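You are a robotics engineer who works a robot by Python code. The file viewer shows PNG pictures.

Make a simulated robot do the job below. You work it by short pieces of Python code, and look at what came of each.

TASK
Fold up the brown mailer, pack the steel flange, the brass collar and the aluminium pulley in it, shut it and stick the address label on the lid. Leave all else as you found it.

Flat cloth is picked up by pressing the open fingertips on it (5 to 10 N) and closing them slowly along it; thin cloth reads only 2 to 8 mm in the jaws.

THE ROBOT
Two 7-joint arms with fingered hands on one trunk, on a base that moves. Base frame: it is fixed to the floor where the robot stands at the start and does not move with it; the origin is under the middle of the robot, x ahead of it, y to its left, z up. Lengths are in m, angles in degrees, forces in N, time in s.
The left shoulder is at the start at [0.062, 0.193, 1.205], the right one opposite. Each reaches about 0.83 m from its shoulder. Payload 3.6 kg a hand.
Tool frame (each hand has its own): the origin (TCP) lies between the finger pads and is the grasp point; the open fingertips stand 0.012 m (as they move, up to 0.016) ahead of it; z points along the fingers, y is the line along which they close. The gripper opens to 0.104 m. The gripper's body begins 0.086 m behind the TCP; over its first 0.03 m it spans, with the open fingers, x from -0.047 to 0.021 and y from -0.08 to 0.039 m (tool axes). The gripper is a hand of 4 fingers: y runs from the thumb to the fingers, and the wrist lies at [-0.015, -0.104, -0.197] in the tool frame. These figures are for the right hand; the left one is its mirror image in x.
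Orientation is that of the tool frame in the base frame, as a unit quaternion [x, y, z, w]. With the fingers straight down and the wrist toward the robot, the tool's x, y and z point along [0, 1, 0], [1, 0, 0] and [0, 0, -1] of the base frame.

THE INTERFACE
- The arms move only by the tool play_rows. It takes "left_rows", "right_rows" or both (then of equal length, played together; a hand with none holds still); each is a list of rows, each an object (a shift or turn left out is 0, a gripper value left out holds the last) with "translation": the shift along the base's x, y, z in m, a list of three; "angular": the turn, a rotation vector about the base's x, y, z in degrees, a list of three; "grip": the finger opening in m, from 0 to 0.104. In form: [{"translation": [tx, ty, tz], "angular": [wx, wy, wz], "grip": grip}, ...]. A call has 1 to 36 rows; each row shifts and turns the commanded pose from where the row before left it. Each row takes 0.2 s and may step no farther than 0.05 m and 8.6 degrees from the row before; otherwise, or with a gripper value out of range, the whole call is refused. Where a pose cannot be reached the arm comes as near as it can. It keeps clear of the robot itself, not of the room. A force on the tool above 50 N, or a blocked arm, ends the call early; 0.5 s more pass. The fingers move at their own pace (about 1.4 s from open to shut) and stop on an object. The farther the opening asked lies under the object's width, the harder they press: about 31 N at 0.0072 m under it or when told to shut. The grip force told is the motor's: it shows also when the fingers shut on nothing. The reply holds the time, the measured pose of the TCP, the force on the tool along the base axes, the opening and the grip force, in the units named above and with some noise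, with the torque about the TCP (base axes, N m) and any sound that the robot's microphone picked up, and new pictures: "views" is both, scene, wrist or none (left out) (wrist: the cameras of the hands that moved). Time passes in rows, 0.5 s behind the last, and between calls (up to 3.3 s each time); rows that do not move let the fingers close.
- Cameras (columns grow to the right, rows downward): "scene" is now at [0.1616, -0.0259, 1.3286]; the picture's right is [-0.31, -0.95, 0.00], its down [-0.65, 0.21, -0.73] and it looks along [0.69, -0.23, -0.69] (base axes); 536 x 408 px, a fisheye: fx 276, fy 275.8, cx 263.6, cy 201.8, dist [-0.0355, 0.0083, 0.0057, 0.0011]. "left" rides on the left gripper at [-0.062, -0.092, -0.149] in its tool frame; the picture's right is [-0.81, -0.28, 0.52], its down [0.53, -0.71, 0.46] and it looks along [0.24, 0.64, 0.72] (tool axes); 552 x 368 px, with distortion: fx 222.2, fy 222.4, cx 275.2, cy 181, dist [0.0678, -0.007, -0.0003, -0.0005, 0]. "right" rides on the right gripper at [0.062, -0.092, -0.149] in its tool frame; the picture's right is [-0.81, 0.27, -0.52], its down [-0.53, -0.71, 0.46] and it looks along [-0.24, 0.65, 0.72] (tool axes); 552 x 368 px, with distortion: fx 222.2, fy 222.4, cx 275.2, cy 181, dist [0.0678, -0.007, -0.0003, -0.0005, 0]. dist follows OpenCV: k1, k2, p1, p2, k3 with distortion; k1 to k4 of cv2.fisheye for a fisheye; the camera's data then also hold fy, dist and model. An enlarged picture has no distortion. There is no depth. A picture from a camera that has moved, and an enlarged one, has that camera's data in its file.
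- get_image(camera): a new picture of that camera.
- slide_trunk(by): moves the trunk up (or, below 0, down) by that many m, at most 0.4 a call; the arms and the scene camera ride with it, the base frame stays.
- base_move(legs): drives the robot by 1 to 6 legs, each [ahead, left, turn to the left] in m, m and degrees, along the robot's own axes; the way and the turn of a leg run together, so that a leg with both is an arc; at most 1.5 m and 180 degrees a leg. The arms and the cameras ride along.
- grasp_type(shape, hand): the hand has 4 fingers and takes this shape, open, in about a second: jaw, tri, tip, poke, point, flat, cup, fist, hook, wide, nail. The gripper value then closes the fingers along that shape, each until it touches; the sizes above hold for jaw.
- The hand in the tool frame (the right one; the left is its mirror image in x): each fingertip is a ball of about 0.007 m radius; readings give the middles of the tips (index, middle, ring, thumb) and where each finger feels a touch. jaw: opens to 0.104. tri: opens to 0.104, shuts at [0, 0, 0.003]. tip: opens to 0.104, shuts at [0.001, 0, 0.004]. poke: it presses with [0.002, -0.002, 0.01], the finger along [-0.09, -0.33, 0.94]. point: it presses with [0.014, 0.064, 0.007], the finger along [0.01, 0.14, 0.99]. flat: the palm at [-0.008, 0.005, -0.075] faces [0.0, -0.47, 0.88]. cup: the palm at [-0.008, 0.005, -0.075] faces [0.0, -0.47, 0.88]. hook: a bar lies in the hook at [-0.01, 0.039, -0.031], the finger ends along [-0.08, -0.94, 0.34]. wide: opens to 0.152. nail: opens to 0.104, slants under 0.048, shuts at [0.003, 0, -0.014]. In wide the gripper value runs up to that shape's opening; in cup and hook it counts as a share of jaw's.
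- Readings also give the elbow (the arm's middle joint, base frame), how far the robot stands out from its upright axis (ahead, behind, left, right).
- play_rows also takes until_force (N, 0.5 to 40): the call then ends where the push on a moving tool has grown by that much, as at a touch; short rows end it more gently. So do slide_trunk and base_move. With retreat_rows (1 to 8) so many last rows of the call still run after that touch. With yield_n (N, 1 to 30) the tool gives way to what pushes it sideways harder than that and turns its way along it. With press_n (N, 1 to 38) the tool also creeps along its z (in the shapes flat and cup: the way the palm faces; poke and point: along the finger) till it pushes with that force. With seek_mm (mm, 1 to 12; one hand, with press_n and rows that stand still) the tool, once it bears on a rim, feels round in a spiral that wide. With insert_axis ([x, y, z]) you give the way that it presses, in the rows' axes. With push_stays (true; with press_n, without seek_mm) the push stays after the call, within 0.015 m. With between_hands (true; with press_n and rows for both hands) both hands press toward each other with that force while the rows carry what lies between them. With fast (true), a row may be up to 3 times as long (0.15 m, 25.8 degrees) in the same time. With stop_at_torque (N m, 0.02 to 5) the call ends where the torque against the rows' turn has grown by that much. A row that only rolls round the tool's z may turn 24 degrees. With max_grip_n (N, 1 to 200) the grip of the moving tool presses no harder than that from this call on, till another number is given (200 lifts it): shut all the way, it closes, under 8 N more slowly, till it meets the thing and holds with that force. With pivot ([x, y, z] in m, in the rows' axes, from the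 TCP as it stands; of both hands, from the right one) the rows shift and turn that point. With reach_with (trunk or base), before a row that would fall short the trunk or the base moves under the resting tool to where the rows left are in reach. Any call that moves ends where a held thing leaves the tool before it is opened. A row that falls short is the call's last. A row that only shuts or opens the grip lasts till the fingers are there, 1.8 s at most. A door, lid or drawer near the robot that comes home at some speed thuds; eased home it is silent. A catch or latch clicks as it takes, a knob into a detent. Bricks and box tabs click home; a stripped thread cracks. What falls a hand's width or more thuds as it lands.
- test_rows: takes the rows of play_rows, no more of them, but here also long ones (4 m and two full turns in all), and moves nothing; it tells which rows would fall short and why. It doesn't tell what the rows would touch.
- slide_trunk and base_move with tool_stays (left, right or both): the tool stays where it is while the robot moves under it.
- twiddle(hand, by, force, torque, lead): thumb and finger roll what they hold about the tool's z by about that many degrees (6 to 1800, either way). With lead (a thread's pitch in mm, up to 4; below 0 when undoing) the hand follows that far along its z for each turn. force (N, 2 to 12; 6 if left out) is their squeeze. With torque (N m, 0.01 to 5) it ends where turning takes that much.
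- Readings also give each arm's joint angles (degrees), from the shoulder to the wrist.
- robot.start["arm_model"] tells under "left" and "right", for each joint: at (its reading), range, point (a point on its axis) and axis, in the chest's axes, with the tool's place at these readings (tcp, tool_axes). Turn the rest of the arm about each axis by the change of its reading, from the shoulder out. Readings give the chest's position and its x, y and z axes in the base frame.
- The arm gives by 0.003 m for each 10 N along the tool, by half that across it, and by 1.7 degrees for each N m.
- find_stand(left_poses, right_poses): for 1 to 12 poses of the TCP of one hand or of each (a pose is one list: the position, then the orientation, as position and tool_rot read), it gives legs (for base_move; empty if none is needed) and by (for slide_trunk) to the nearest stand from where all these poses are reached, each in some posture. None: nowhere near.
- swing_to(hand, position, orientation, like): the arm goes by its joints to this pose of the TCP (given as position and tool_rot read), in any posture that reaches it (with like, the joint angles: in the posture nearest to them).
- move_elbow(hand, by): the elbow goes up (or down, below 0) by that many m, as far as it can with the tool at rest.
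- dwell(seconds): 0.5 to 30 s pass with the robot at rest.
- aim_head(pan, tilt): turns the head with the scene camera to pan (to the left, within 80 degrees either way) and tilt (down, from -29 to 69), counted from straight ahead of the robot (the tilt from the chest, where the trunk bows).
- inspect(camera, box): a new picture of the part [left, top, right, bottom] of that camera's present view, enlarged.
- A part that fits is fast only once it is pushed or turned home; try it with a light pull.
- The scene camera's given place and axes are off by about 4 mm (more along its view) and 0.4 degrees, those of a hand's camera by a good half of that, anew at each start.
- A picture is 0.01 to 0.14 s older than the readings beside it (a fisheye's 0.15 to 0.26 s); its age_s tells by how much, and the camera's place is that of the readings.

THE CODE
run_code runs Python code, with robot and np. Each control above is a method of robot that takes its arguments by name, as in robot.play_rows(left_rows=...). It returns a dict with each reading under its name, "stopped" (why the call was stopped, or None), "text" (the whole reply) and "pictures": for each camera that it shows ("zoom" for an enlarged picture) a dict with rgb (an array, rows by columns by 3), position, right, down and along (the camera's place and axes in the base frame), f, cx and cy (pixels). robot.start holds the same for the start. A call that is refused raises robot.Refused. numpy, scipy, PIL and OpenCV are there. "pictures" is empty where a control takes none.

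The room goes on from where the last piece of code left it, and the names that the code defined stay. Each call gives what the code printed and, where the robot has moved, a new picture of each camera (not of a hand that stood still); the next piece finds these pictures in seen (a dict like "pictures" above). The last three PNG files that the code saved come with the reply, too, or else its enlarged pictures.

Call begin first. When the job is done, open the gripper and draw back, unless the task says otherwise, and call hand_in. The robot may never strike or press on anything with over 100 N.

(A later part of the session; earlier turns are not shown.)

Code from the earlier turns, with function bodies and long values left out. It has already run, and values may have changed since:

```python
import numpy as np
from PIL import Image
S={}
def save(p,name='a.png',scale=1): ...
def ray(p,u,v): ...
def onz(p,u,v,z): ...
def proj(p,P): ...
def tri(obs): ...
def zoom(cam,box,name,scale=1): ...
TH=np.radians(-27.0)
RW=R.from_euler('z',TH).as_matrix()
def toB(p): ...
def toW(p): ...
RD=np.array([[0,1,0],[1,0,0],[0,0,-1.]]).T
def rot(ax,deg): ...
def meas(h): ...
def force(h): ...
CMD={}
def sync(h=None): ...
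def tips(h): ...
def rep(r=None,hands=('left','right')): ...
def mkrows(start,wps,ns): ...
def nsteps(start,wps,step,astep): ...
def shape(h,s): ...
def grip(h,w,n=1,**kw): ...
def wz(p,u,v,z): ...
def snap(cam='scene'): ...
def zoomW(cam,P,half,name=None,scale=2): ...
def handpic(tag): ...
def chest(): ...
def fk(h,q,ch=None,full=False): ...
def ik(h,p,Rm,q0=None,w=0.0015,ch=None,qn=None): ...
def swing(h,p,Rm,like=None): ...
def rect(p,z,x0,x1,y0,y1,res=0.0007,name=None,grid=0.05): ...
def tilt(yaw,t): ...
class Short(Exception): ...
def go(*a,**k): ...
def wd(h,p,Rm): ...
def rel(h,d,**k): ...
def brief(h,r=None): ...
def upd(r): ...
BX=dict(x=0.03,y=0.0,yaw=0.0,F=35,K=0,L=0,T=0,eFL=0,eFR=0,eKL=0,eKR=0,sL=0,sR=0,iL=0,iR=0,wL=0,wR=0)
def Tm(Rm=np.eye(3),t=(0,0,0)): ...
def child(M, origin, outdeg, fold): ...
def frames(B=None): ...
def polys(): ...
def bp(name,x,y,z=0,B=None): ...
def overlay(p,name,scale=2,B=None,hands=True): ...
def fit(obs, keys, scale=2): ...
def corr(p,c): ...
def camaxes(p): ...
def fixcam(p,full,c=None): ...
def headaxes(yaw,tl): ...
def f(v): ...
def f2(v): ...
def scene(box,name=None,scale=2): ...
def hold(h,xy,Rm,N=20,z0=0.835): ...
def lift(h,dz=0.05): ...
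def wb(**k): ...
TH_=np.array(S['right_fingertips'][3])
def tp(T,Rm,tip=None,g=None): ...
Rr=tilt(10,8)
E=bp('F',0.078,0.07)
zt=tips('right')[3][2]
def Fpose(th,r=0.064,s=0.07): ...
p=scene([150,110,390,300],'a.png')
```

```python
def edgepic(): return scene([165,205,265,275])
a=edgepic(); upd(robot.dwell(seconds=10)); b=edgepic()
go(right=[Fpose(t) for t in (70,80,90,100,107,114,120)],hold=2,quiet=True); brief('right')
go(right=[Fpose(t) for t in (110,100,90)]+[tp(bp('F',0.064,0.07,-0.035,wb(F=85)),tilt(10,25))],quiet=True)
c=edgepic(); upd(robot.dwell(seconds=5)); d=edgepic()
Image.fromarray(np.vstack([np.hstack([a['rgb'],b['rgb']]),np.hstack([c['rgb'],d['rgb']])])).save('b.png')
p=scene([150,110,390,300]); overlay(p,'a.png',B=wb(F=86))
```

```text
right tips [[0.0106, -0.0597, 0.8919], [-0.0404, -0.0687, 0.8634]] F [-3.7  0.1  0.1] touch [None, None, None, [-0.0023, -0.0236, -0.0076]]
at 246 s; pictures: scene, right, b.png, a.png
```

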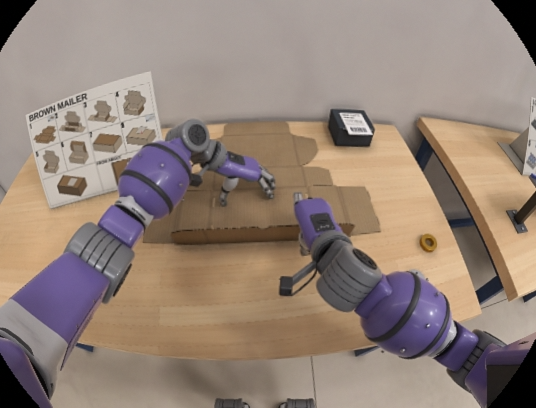

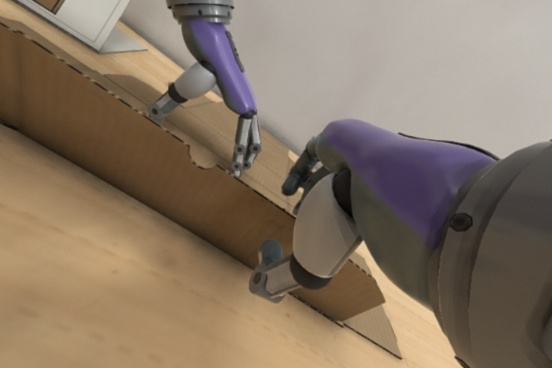

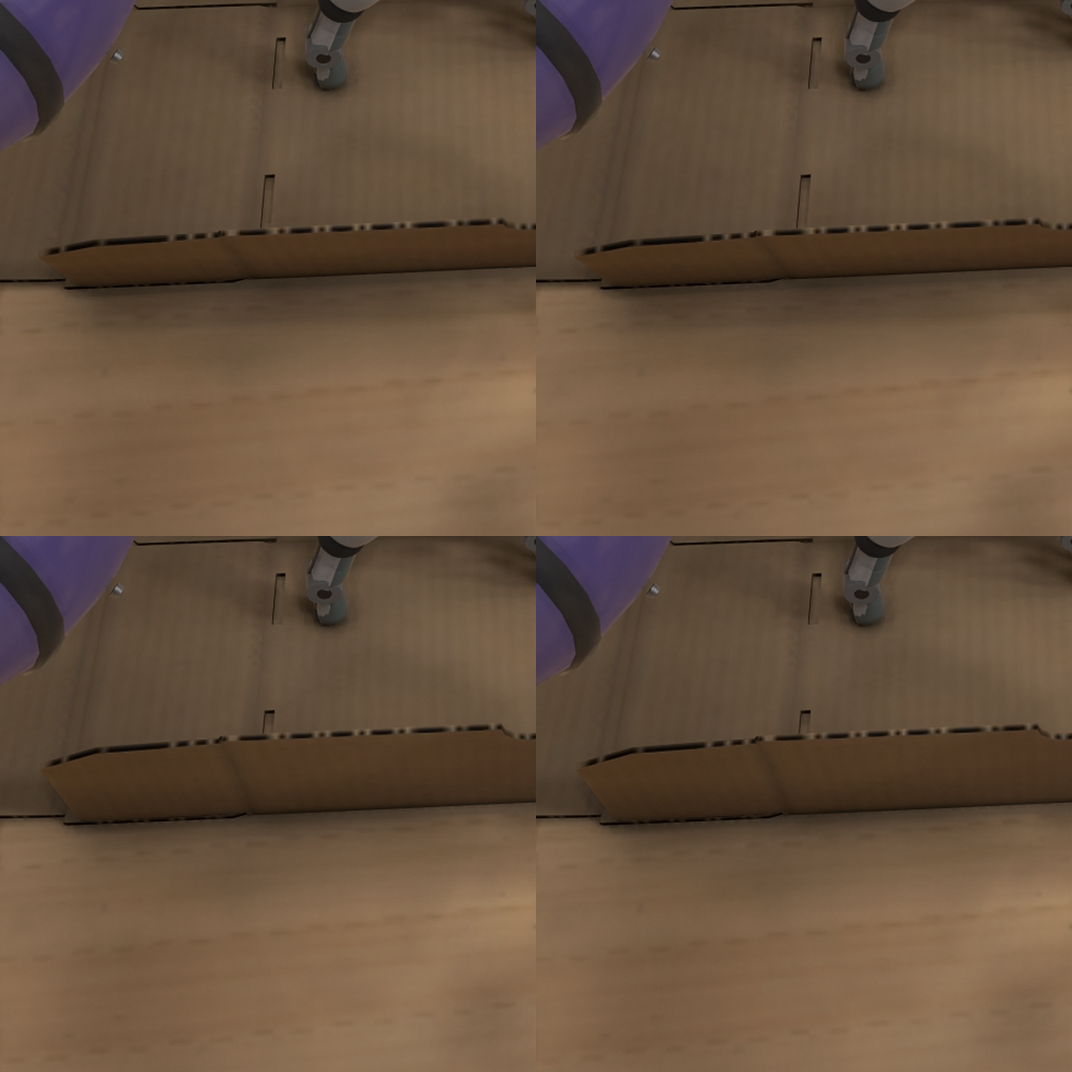

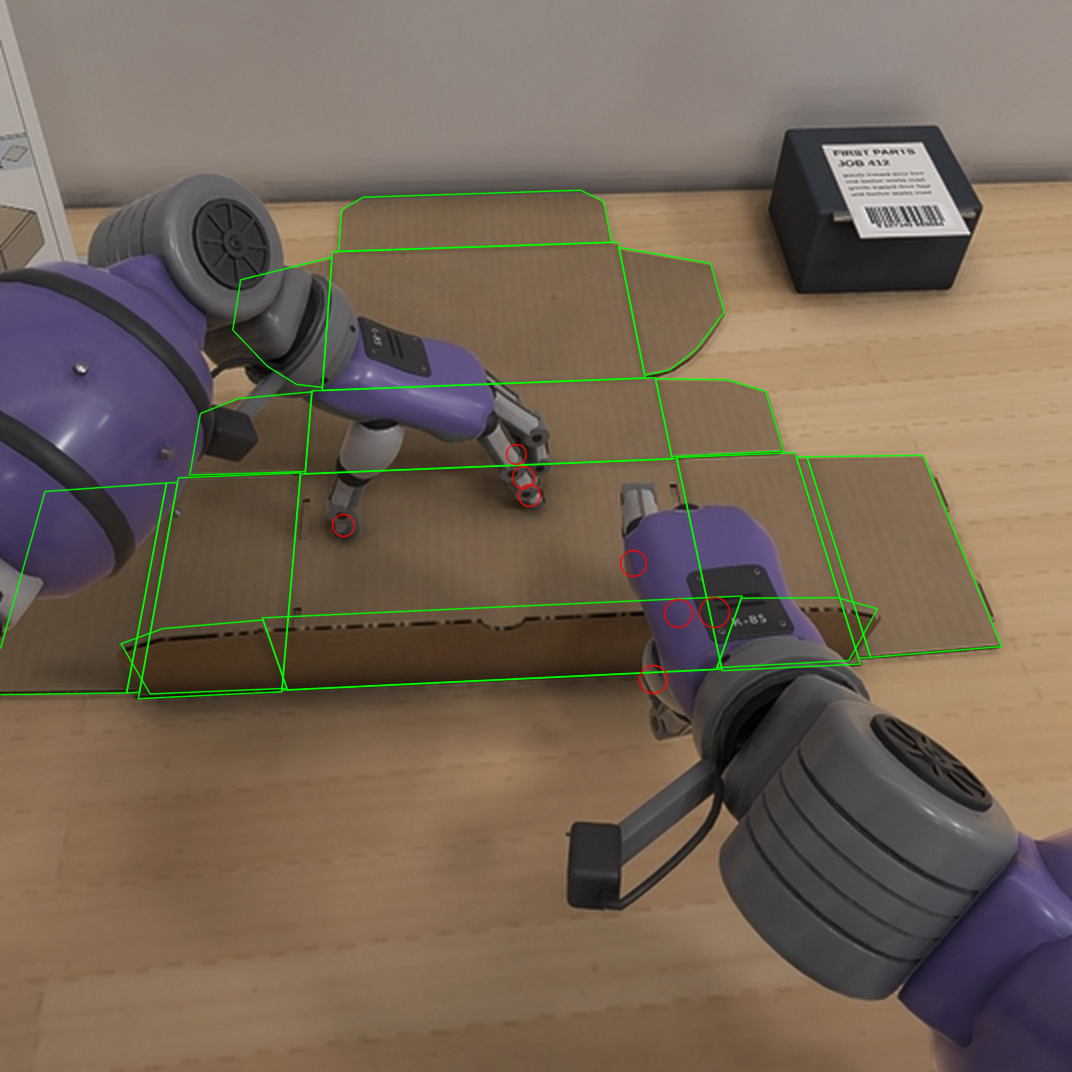

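```python
go(right=[Fpose(t) for t in (85,95,105,113,120,127)],hold=2,quiet=True); brief('right')
go(right=[Fpose(t) for t in (115,100,90)]+[tp(bp('F',0.064,0.07,-0.035,wb(F=85)),tilt(10,25))],quiet=True)
go(right=([-0.10,-0.22,0.95],tilt(30,10)),quiet=True)
p=scene([150,110,390,300]); overlay(p,'a.png',B=wb(F=88))
```

```text
right tips [[0.0185, -0.0582, 0.8872], [-0.0326, -0.0671, 0.8589]] F [-3.6  0.2  1. ] touch [None, None, None, [-0.0021, -0.024, -0.0077]]
at 256 s; pictures: scene, right, a.png
```

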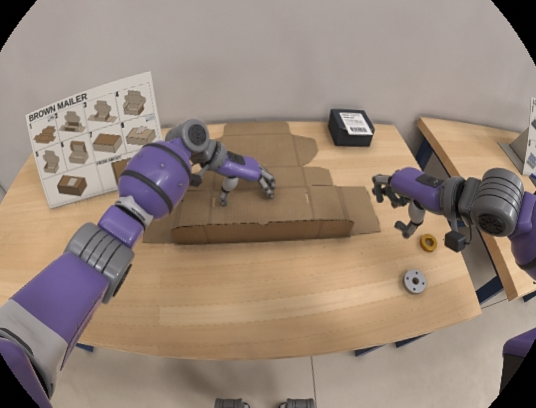

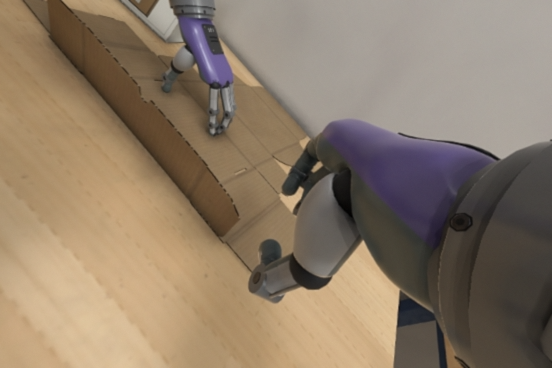

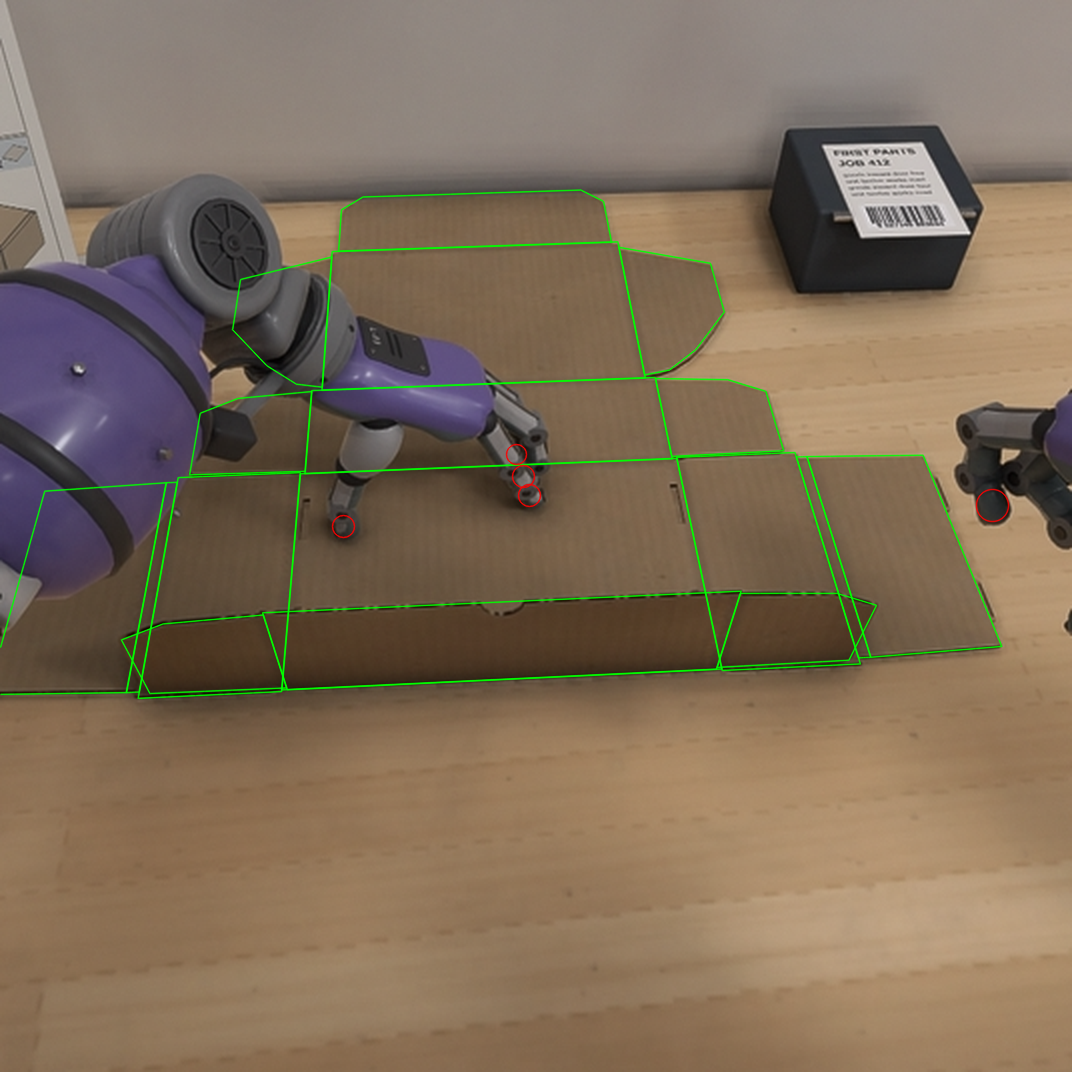

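```python
BX['F']=88
lift('left',0.12)
go(left=([-0.03,0.22,0.98],rot('z',-45)@RD),quiet=True)
shape('right','tri'); grip('right',0.04)
G=bp('F',0.05,0.035,-0.0015); Rr=tilt(BX['yaw'],0)
go(right=[(G+[0,0,0.08],Rr),(G,Rr)],quiet=True)
r=grip('right',0.0,max_grip_n=10); r=grip('right',0.0,n=3); rep(r,['right']); print(S['right_fingertips'])
B2=wb(x=-0.12,y=0.035,yaw=0); G2=bp('F',0.05,0.035,-0.0015,B2)
go(right=(G2,tilt(0,0)),step=0.01,hold=2)
grip('right',0.04)
go(right=[(G2+[0,0,0.06],None),([-0.12,-0.25,0.93],tilt(45,0))],quiet=True)
BX.update(B2)
p=scene([110,130,390,340]); overlay(p,'a.png')
```

```text
resync left [-0.0028  0.0038 -0.0123]
right tri [[0.0079, 0.0588, 0.0027], [-0.0096, 0.0546, 0.0049], [-0.0244, -0.0068, -0.0552], [0.0015, -0.0578, 0.0015]] None
  | left_mean force: [-0.52, 0.08, -0.16]
  | right_mean force: [-0.21, 0.09, 0.34]
  | right_touch: [[0.0076, 0.0014, 0.0034], [-0.0097, 0.0011, 0.0039], -, [0.0, -0.0026, 0.0021]]
right p [-0.0683 -0.0346  0.8514] err [ 1.1 -1.  -1. ] 0.4° F [-0.5  0.7  0. ] w 0.0025 10.2 q [ 61  26 -59 116  13 -91  60]
[[0.0082, 0.0056, 0.0027], [-0.0093, 0.0063, 0.0035], [-0.0249, -0.0055, -0.063], [-0.0002, -0.0082, 0.0021]]
  | left_mean force: [0.31, -0.25, 0.06]
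  | right_mean force: [0.23, -0.37, -0.29]
  | right_touch: [[0.0088, 0.0017, 0.0044], [-0.0093, 0.0001, 0.0038], -, [-0.0011, -0.0024, 0.0011]]
right p [-0.2027  0.0002  0.8514] err [ 0.6  0.2 -1. ] 0.5° F [-0.7 -0.2 -0.2] w 0.0002 9.7 q [  52   21  -72  133   -4 -111   73]
resync right [-0.067   0.2029 -0.0149]
['right hand out of reach, approached as far as the arm can: row 4 (row 4: joint 4 at its end (1 is at the shoulder); short by 0.009 m and 1.0 degrees)']
Traceback (most recent call last):
  File "code34", line 12, in <module>
    go(right=[(G2+[0,0,0.06],None),([-0.12,-0.25,0.93],tilt(45,0))],quiet=True)
    ~~^^^^^^^^^^^^^^^^^^^^^^^^^^^^^^^^^^^^^^^^^^^^^^^^^^^^^^^^^^^^^^^^^^^^^^^^^
  File "code14", line 9, in go
    print([l for l in r['text'].split('\n') if 'out of reach' in l]); raise Short()
                                                                      ^^^^^^^^^^^^^
Short
at 278 s; pictures: scene, right, left
```

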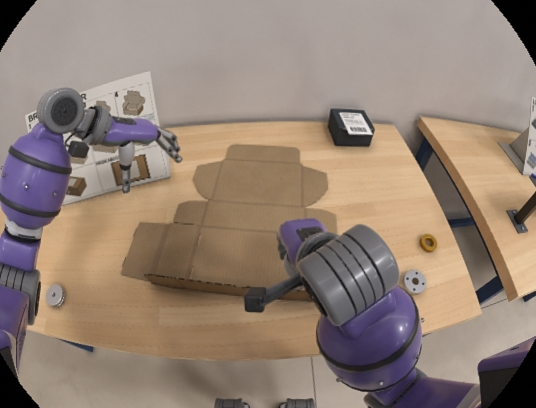

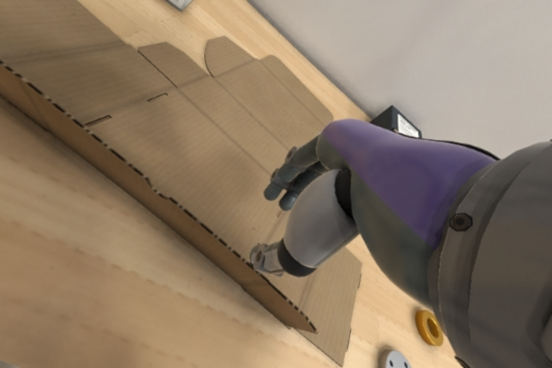

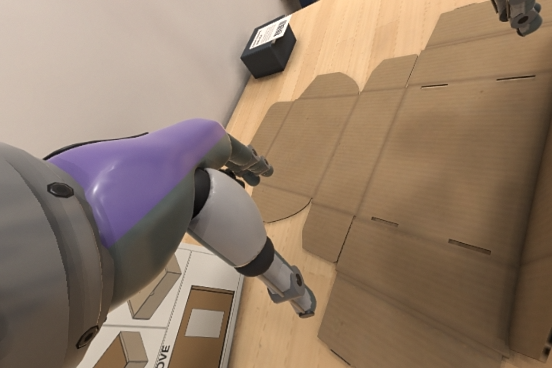

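```python
go(right=[([-0.06,-0.06,0.92],tilt(20,0)),([-0.03,-0.26,0.93],tilt(50,0))],quiet=True)
def drive(ahead,left=0,turn=0,**k):
    r=upd(robot.base_move(legs=[[ahead,left,turn]],**k)); sync(); print(r['stopped'],'robot at',toW([*S['robot x, y, heading'][:2],0])[:2],S['robot x, y, heading'][2]-np.degrees(TH)); return r
go(left=([-0.08,0.2,0.95],rot('z',-50)@RD),quiet=True)
drive(0.09,0.02,-1.0)
upd(robot.aim_head(pan=0,tilt=58))
p=scene([110,70,410,330]); overlay(p,'a.png')
rep()
```

```text
None robot at [-0.4489  0.0087] 0.10000000000000142
left p [0.0124 0.2117 0.9495] err [-0.3 -0.1  0.4] 0.0° F [-0.4 -0.5 -0.3] w 0.1039 0.1 q [ 50  43 -12 116  68 -87 -16]
right p [ 0.0548 -0.2477  0.9296] err [-0.3 -0.   0.4] 0.0° F [-0.6  0.9 -0.1] w 0.0393 0.1 q [ 50  38  -3 102  64 -91 -30]
at 284 s; pictures: scene, right, left, a.png
```

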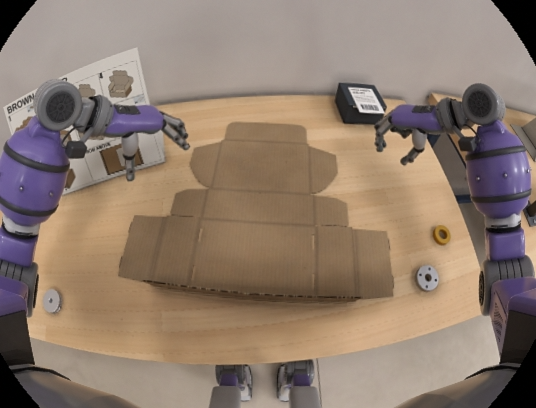

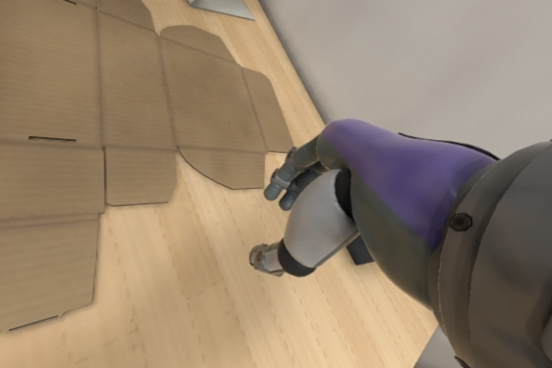

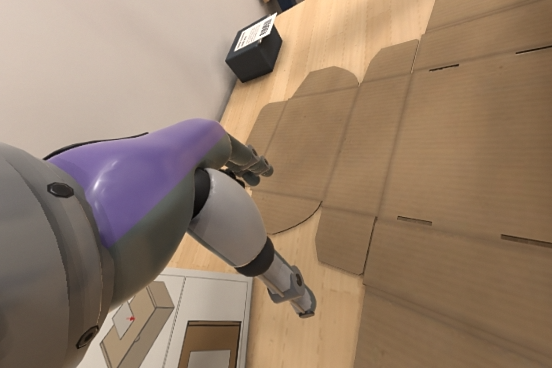

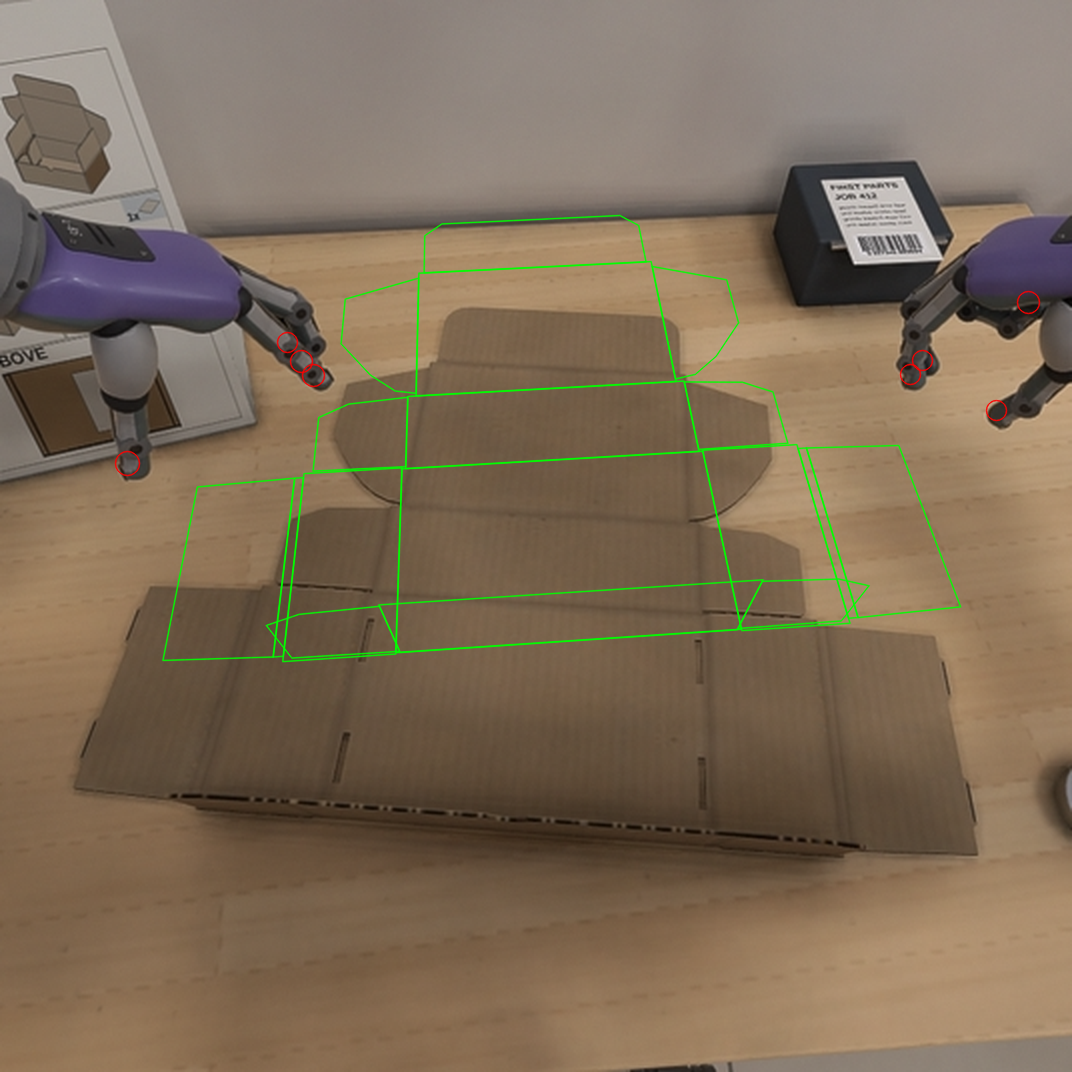

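```python
BX.update(x=-0.12,y=0.03,yaw=-3)
fit([(p,75,788,'iL',0.076,0.074),(p,152,588,'iL',0.076,-0.074),(p,977,853,'iR',0.076,-0.074),(p,934,636,'iR',0.076,0.074),(p,704,611,'base',0.08,-0.122),(p,431,362,'L',0.156,0.112),(p,768,406,'wR',0.068,0.125),(p,180,796,'eFL',0.05,0.072),(p,850,845,'eFR',0.05,-0.072)],['x','y','yaw','F'])
overlay(p,'a.png')
overlay(seen['right'],'b.png')
overlay(seen['left'],'c.png')
E=bp('wR',0.068,0.085); print(E)
for yaw in (70,85):
    w=tp(E+[0,-0.02,0.01],tilt(yaw,6)); print(wd('right',*w), ik('right',*w,q0=S['right_joint angles']))
```

```text
{'x': -0.1185, 'y': 0.0302, 'yaw': -3.6521, 'F': 82.3756} res [ -2.   3.  -1.  -2.   3.   3.   1.  -2.   2.   1.   0.  -3.  -1.  -3.  19.   5. -21.   1.]
[ 0.1115 -0.1648  0.8025]
0.5387522393796308 (array([ 60.2813,  20.4969, -14.5791,  64.513 ,  64.623 , -78.9871, -67.9232]), np.float64(1.9783102447732376e-05), np.float64(0.005512861046794056))
0.5610664329536115 (array([ 66.3845,  18.7053, -15.9737,  54.1115,  67.1421, -87.5141, -83.4551]), np.float64(3.1071322267995175e-05), np.float64(0.009609272535741687))
at 284 s; pictures: a.png, b.png, c.png
```

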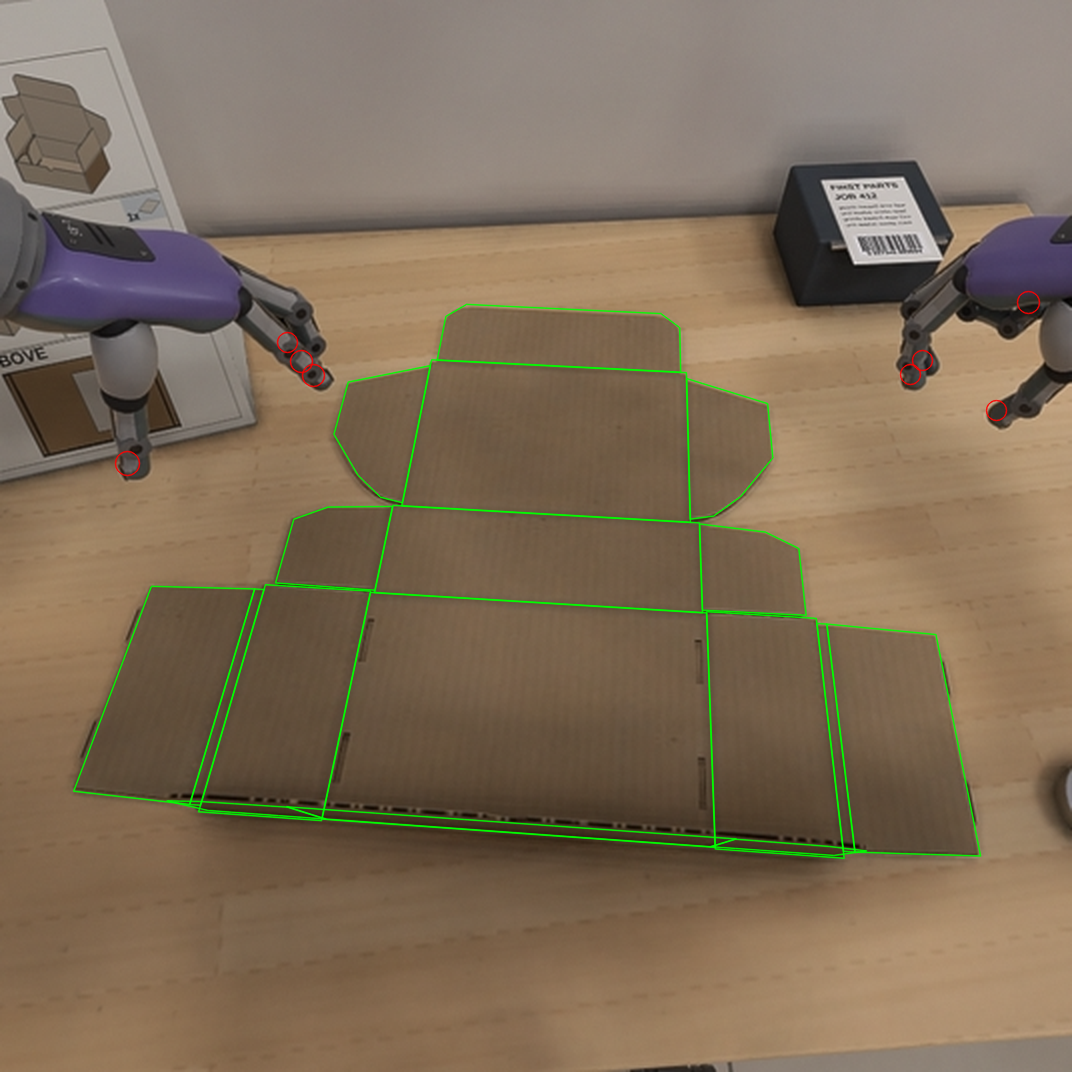

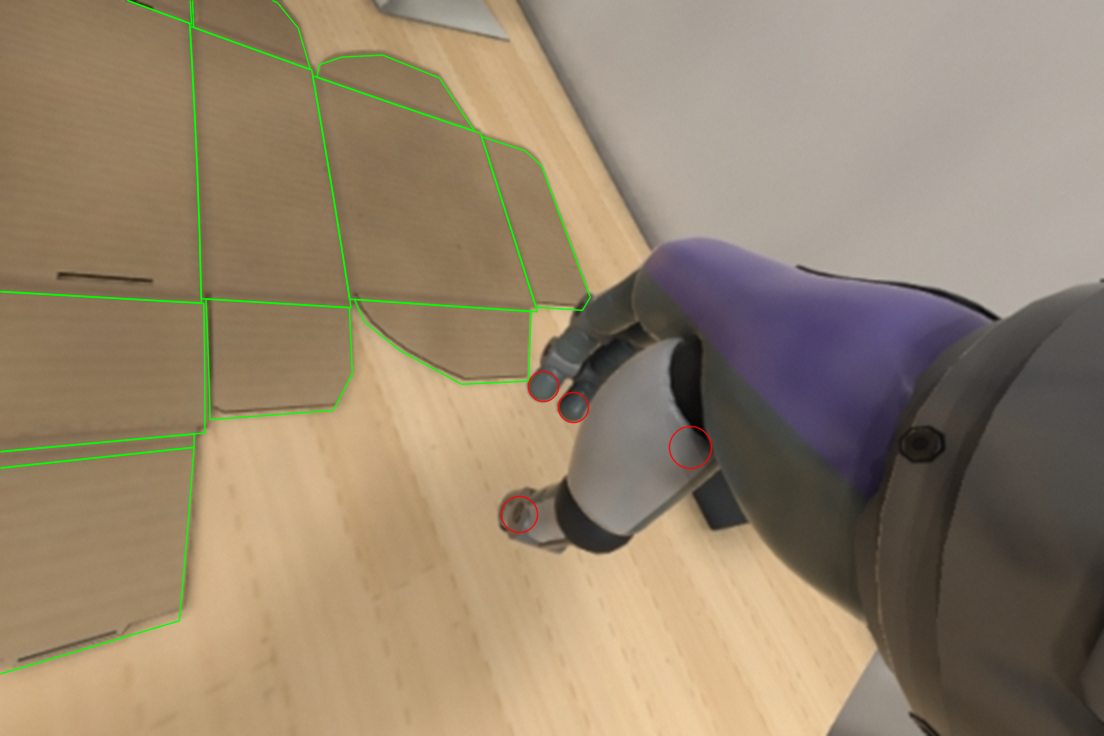

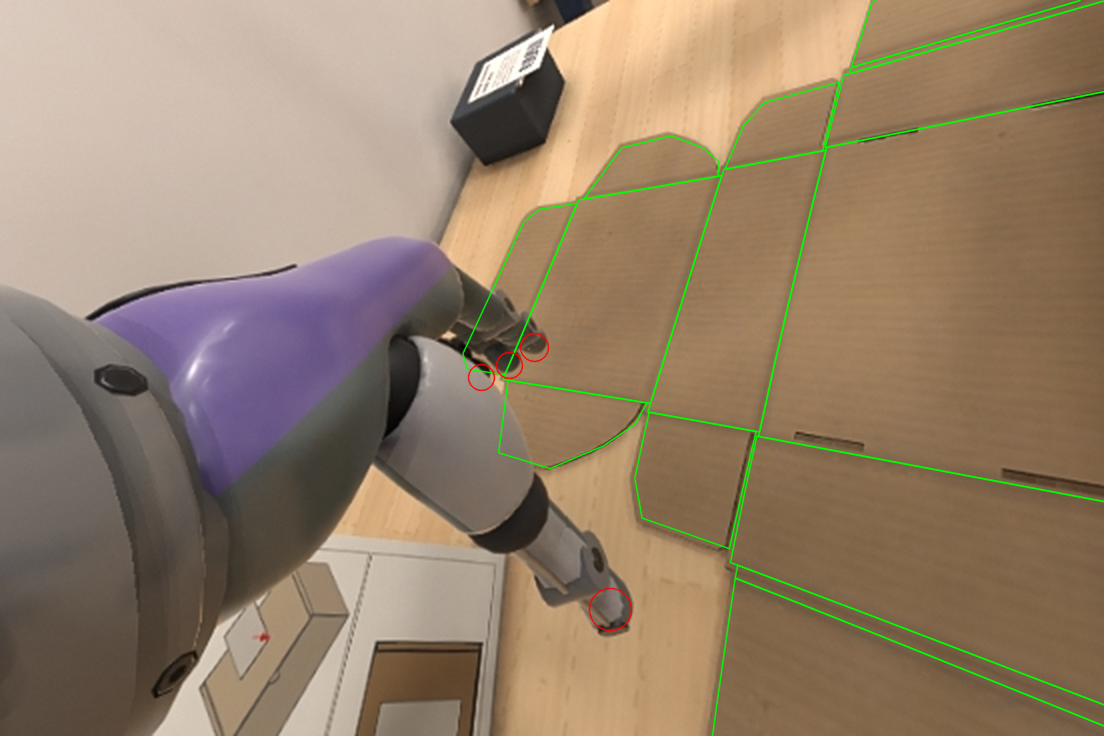

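```python
BX['F']=86
RL=rot('z',-75)@RD
c=bp('base',0.02,0.045)
go(left=([c[0]+0.02,c[1]+0.02,0.93],RL),quiet=True)
hold('left',c[:2],RL,N=20,z0=0.86) if False else None
go(left=([c[0],c[1],0.86],RL),quiet=True)
hold('left',c[:2],RL,N=20)
shape('right','nail'); grip('right',0.044,max_grip_n=200)
IX=np.array(S['right_fingertips'][0]); TH_=np.array(S['right_fingertips'][3]); print(IX,TH_)
Rr=tilt(BX['yaw'],-5)
E=bp('T',0.072,-0.06); print(E)
ex=rot('z',BX['yaw'])[:,0]
go(right=[tp(E+ex*0.0+[0,-0.05,0.09],Rr,IX),tp(E+ex*0.02+[0,0,0.02],Rr,IX)])
rel('right',[0,0,-0.02],step=0.002,until_force=2)
rel('right',[0,0,0],hold=3,press_n=3,quiet=True); brief('right')
z=zoomW('right',tips('right')[0],70,'b.png',1.5)
```

```text
STOPPED: stopped in row 9 (left hand): the force on the tool changed by as much as was asked; the commanded pose now lies on the row's line, as far along as the tool got
  | left_touch: [-, [0.0095, 0.0619, 0.0108], -, -]
  | stopped in row 9 (left hand): the force on the tool changed by as much as was asked; the commanded pose now lies on the row's line, as far along as the tool got
left p [-0.0965  0.0737  0.8149] err [0. 0. 0.] 0.0° F [-0.4 -0.1  0.4] w 0.1036 0.0 q [ 35  35 -33 122  54 -75 -29]
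left tips [[-0.0869, 0.0153, 0.8128], [-0.1127, 0.1311, 0.8104]] F [-2.   3.4 16.5] touch [None, [0.0085, 0.061, 0.0121], None, [-0.0004, -0.0602, 0.0078]]
right nail [[0.0008, 0.0576, 0.003], [-0.0093, -0.0041, -0.0443], [-0.0248, -0.0069, -0.0557], [-0.0002, -0.0576, 0.0012]] None
[ 0.0008  0.0294 -0.0145] [ 0.001  -0.0301 -0.0145]
[ 0.2618 -0.0542  0.8025]
  | left_still pressing with: 20
  | left_touch: [-, [0.0079, 0.0632, 0.011], -, [-0.0005, -0.0593, 0.008]]
right p [ 0.2506 -0.0553  0.813 ] err [-0.6 -1.   2.4] 0.2° F [ 0.8  1.8 -0.3] w 0.0441 0.1 q [ 84  -3 -34  31  12 -57  28]
STOPPED: stopped in row 10 (right hand): the force on the tool changed by as much as was asked; the commanded pose now lies on the row's line, as far along as the tool got
  | left_still pressing with: 20
  | left_touch: [-, [0.0078, 0.0614, 0.011], -, [-0.0002, -0.0592, 0.0068]]
  | right_touch: [[0.0053, 0.025, -0.007], -, -, -]
  | stopped in row 10 (right hand): the force on the tool changed by as much as was asked; the commanded pose now lies on the row's line, as far along as the tool got
right p [ 0.252  -0.0538  0.7967] err [0. 0. 0.] 0.0° F [-0.2  1.7  2.9] w 0.0432 0.0 q [ 88  -2 -55  22  31 -49  33]
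right tips [[0.2821, -0.0552, 0.8074], [0.2229, -0.0511, 0.8132]] F [-0.7  1.1  2.4] touch [[0.0051, 0.0262, -0.0068], None, None, None]
at 301 s; pictures: scene, right, left, b.png
```

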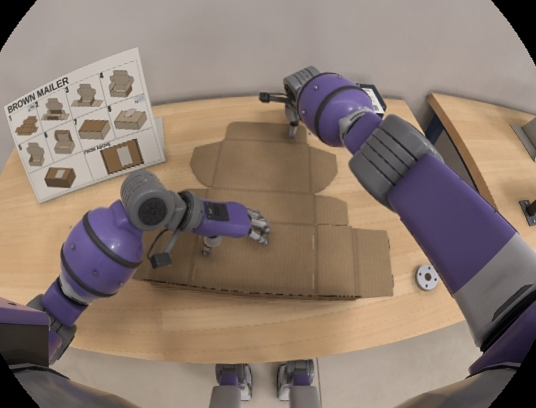

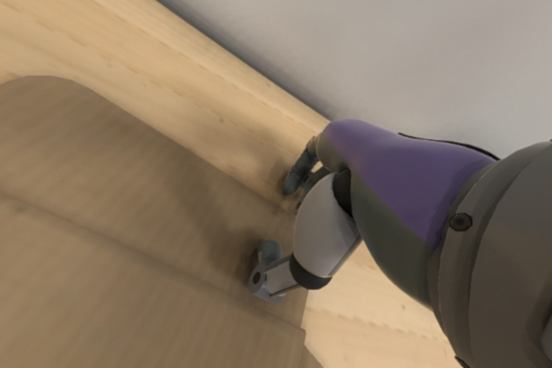

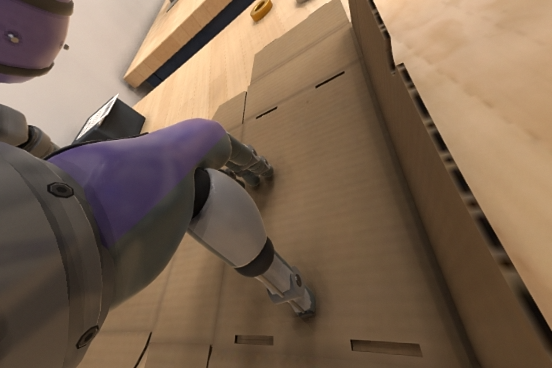

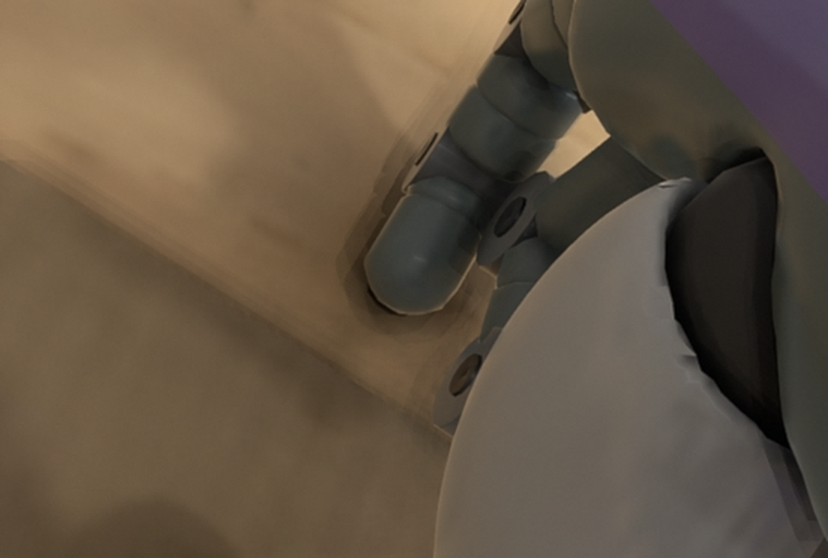

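```python
def mf(h): return RW.T@np.array(S.get(h+'_mean force',S[h+'_contact_force']))
def wedge(h,d,first,n=8,lim=3.5,pr=3):
    d=np.array(d,float)
    rel(h,d*first,step=0.003,press_n=pr,hold=2,quiet=True); brief(h)
    for i in range(n):
        rel(h,d*0.002,step=0.002,press_n=pr,hold=3,quiet=True); brief(h)
        if -mf(h)@d>lim: break
Rr=tilt(BX['yaw'],-10)
T0=tips('right')[0]
go(right=[tp(T0+[0,0,0.004],Rr,IX)],quiet=True)
rel('right',[0,0,-0.01],step=0.001,until_force=2,quiet=True)
wedge('right',-ex,0.010)
z=zoomW('right',tips('right')[0],70,'a.png',1.5)
for d in ([-0.0005,0,0.003],[-0.0003,0,0.005],[-0.0003,0,0.008]):
    rel('right',d,step=0.002,hold=2,quiet=True); brief('right')
z=zoomW('right',tips('right')[0],70,'b.png',1.5)
```

```text
['right hand out of reach, approached as far as the arm can: row 1 (row 1: the arm is stretched; short by 0.003 m and 4.0 degrees)']
Traceback (most recent call last):
  File "code38", line 11, in <module>
    go(right=[tp(T0+[0,0,0.004],Rr,IX)],quiet=True)
    ~~^^^^^^^^^^^^^^^^^^^^^^^^^^^^^^^^^^^^^^^^^^^^^
  File "code14", line 9, in go
    print([l for l in r['text'].split('\n') if 'out of reach' in l]); raise Short()
                                                                      ^^^^^^^^^^^^^
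Short
at 302 s; pictures: scene
```

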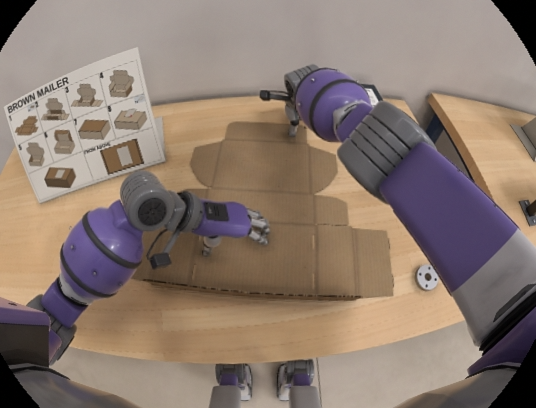

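```python
rel('right',[0,0,0.008],quiet=True)
c0=toW(S['chest position'])
r=upd(robot.slide_trunk(by=-0.05,tool_stays='both')); sync(); rep(r); print(c0,toW(S['chest position']),S['chest axes'],S['stands out'])
```

```text
| left_still pressing with: 20
  | left_touch: [-, [0.0087, 0.0625, 0.0111], -, [-0.0007, -0.0612, 0.0072]]
left p [-0.0958  0.0734  0.8118] err [0. 0. 0.] 0.0° F [-2.7  3.8 19.4] w 0.0967 0.1 q [ 41  35 -30 130  57 -80 -24]
right p [ 0.2505 -0.0557  0.8059] err [0. 0. 0.] 0.0° F [0.4 0.5 0.2] w 0.0435 0.1 q [ 92   7 -57  47  32 -66  39]
[-0.4088  0.0113  1.2126] [-0.3968  0.0114  1.1631] [[0.779, -0.3943, -0.4876], [0.4515, 0.8923, -0.0003], [0.4352, -0.2199, 0.8731]] [0.773, 0.263, 0.436, 0.286]
at 304 s; pictures: scene, right, left
```

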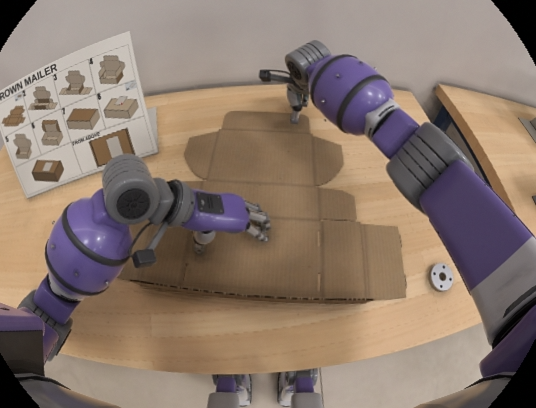

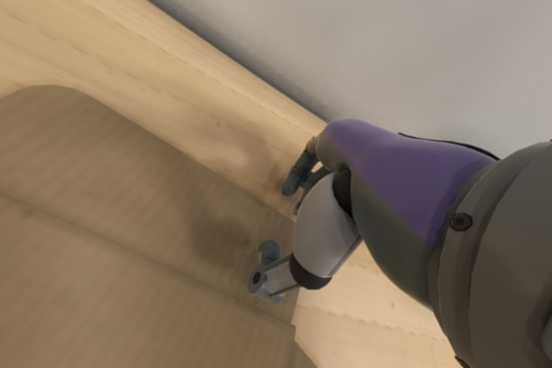

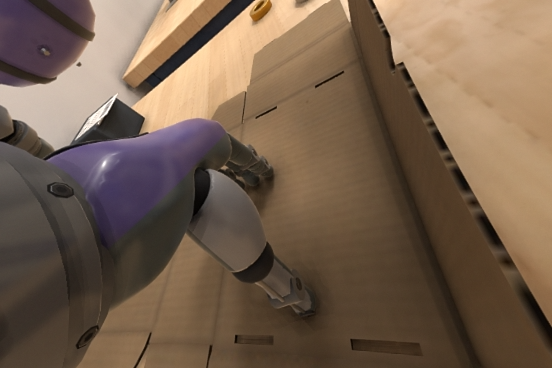

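```python
Rr=tilt(BX['yaw'],-9)
go(right=[tp(E+ex*0.016+[0,0,0.012],Rr,IX)],quiet=True)
rel('right',[0,0,-0.012],step=0.001,until_force=2,quiet=True)
wedge('right',-ex,0.006)
z=zoomW('right',tips('right')[0],70,'a.png',1.5)
for d in ([-0.0005,0,0.003],[-0.0003,0,0.005],[-0.0003,0,0.008]):
    rel('right',d,step=0.002,hold=2,quiet=True); brief('right')
z=zoomW('right',tips('right')[0],70,'b.png',1.5)
```

```text
STOPPED: stopped in row 9 (right hand): the force on the tool changed by as much as was asked; the commanded pose now lies on the row's line, as far along as the tool got
  | left_still pressing with: 20
  | left_touch: [-, [0.0082, 0.0622, 0.011], -, [-0.0019, -0.0624, 0.0082]]
  | right_touch: [[0.0052, 0.0269, -0.0067], -, -, -]
  | stopped in row 9 (right hand): the force on the tool changed by as much as was asked; the commanded pose now lies on the row's line, as far along as the tool got
right p [ 0.2453 -0.0518  0.7975] err [0. 0. 0.] 0.0° F [-0.6 -0.8  1.5] w 0.0439 0.2 q [ 93   5 -56  41  34 -66  36]
right tips [[0.2713, -0.0535, 0.8067], [0.2131, -0.0501, 0.8162]] F [ 0.8 -0.1  2.2] touch [[0.0053, 0.0272, -0.0072], None, None, None]
right tips [[0.2687, -0.0525, 0.8089], [0.2106, -0.0492, 0.8184]] F [1.4 0.1 3. ] touch [[0.0052, 0.0262, -0.0055], None, None, None]
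right tips [[0.2657, -0.0533, 0.808], [0.2075, -0.0499, 0.8175]] F [1.1 0.6 2.9] touch [[0.0047, 0.0261, -0.0062], None, None, None]
right tips [[0.2672, -0.0547, 0.8068], [0.2068, -0.051, 0.8171]] F [3.  0.3 2.3] touch [[0.0006, 0.0274, -0.0068], None, None, None]
right tips [[0.2654, -0.0527, 0.8068], [0.2066, -0.0494, 0.8171]] F [7.4 0.2 2.1] touch [[-0.0009, 0.0281, -0.0077], None, None, None]
right tips [[0.2644, -0.0547, 0.8096], [0.2066, -0.0515, 0.82]] F [ 9.2 -2.9  0. ] touch [[-0.003, 0.0255, -0.0086], None, None, None]
right tips [[0.2644, -0.0569, 0.815], [0.2054, -0.0522, 0.8247]] F [ 9.3 -2.1  0. ] touch [[-0.0033, 0.0257, -0.0079], None, None, None]
right tips [[0.2647, -0.0554, 0.8237], [0.2065, -0.0513, 0.8334]] F [ 9.6 -2.2  0.3] touch [[-0.0023, 0.0244, -0.0082], None, None, None]
at 326 s; pictures: scene, right, left, a.png, b.png
```

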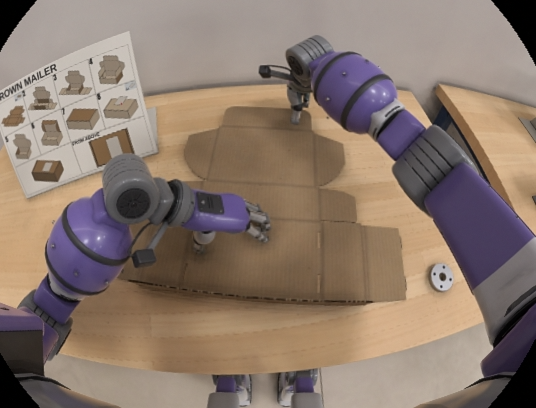

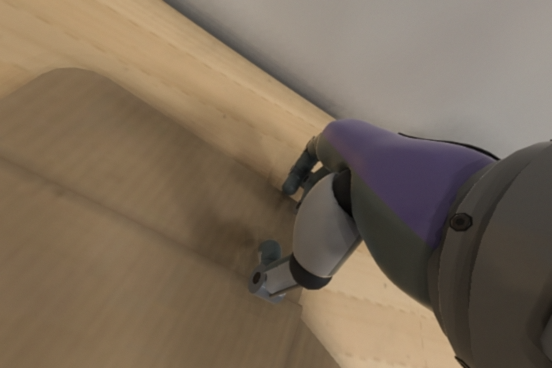

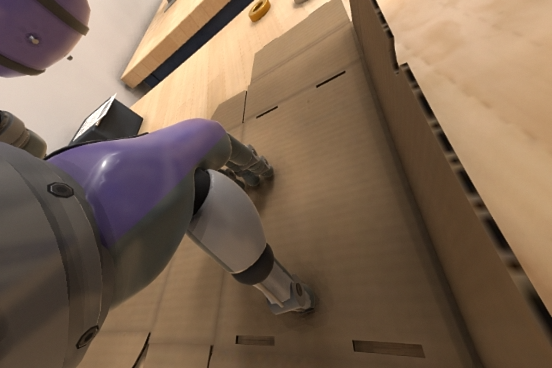

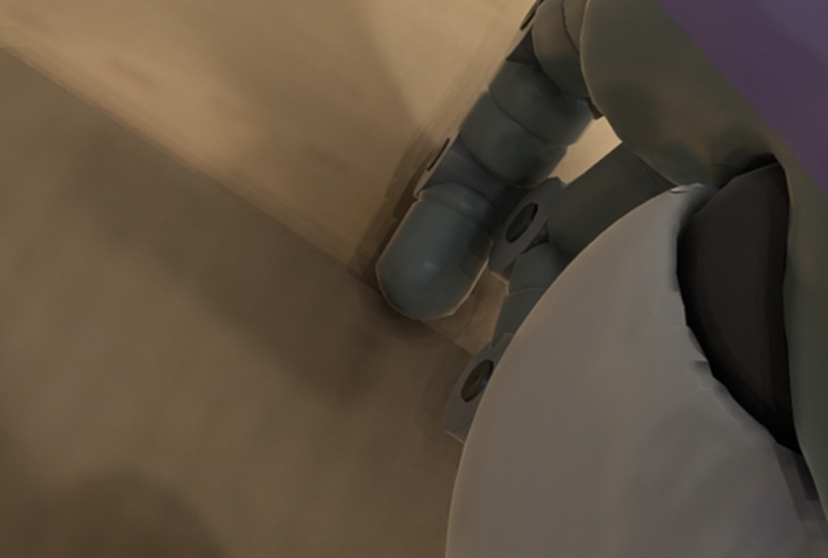

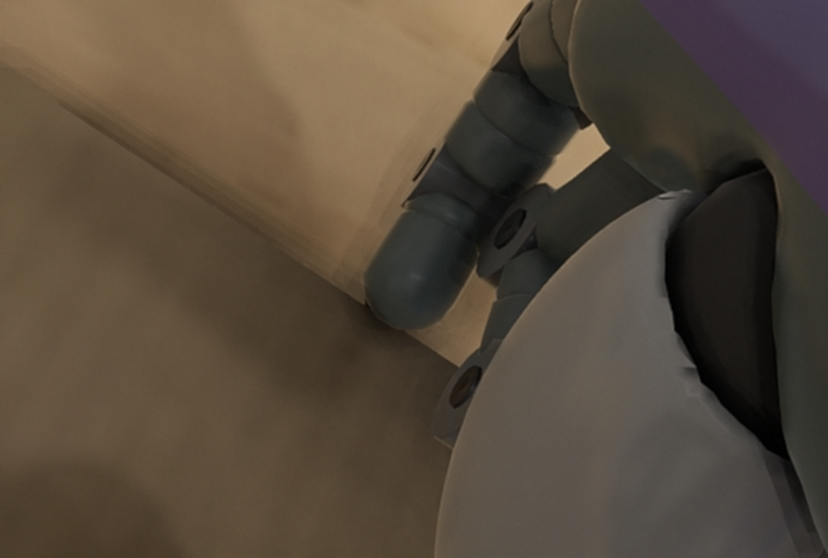

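```python
Ck=bp('K',0,-0.06); ez=np.array([0,0,1.])
def tipc(h,tip): return CMD[h][0]+CMD[h][1]@tip
v=tipc('right',IX)-Ck; lat=v-(v@ex)*ex-(v@ez)*ez
rad=np.hypot(v@ex,v@ez)+0.0015; th=np.degrees(np.arctan2(v@ez,v@ex)); th0=th; print(rad,th)
def Kpose(th,rad):
    t=np.radians(th); return tp(Ck+lat+rad*(np.cos(t)*ex+np.sin(t)*ez),tilt(BX['yaw'],-9+0.85*(th-th0)),IX)
for t1 in (6,10,15,21,28,35,42,49,56,62):
    go(right=[Kpose(t,rad) for t in np.linspace(th,t1,5)[1:]],hold=2,quiet=True); th=t1
    t=np.radians(th); F=mf('right'); Fr=F@(np.cos(t)*ex+np.sin(t)*ez); Ft=F@(-np.sin(t)*ex+np.cos(t)*ez)
    print(th,round(rad,4),'Fr %.1f Ft %.1f'%(Fr,Ft),S.get('right_touch'))
    if not S.get('right_touch'): break
    rad+=np.clip((Fr-4)*0.0004,-0.0015,0.0015)
```

```text
0.30951939819515556 3.985913387665273
6 0.3095 Fr 7.0 Ft -0.0 [[-0.0036, 0.0234, -0.0066], None, None, None]
10 0.3107 Fr 3.1 Ft -0.6 [[-0.0025, 0.0238, -0.0078], None, None, None]
15 0.3104 Fr -0.1 Ft 0.5 None
at 333 s; pictures: scene, right
```

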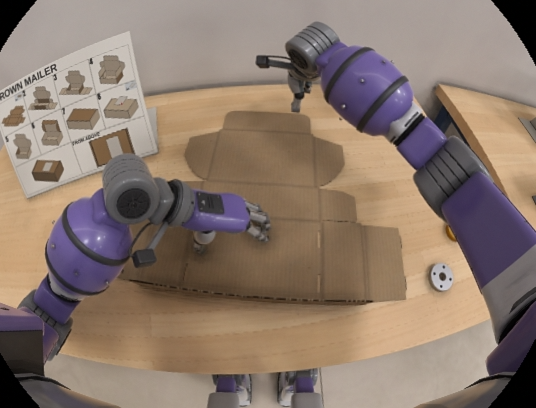

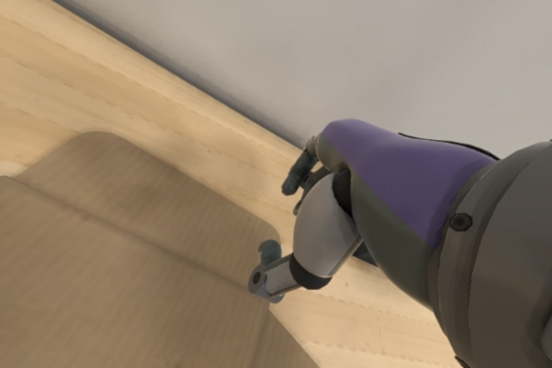

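```python
p=scene([130,80,400,320]); overlay(p,'a.png')
z=zoomW('left',bp('wR',0.03,0.08),70,'b.png',1.5)
```

```text
at 338 s; pictures: a.png, b.png
```

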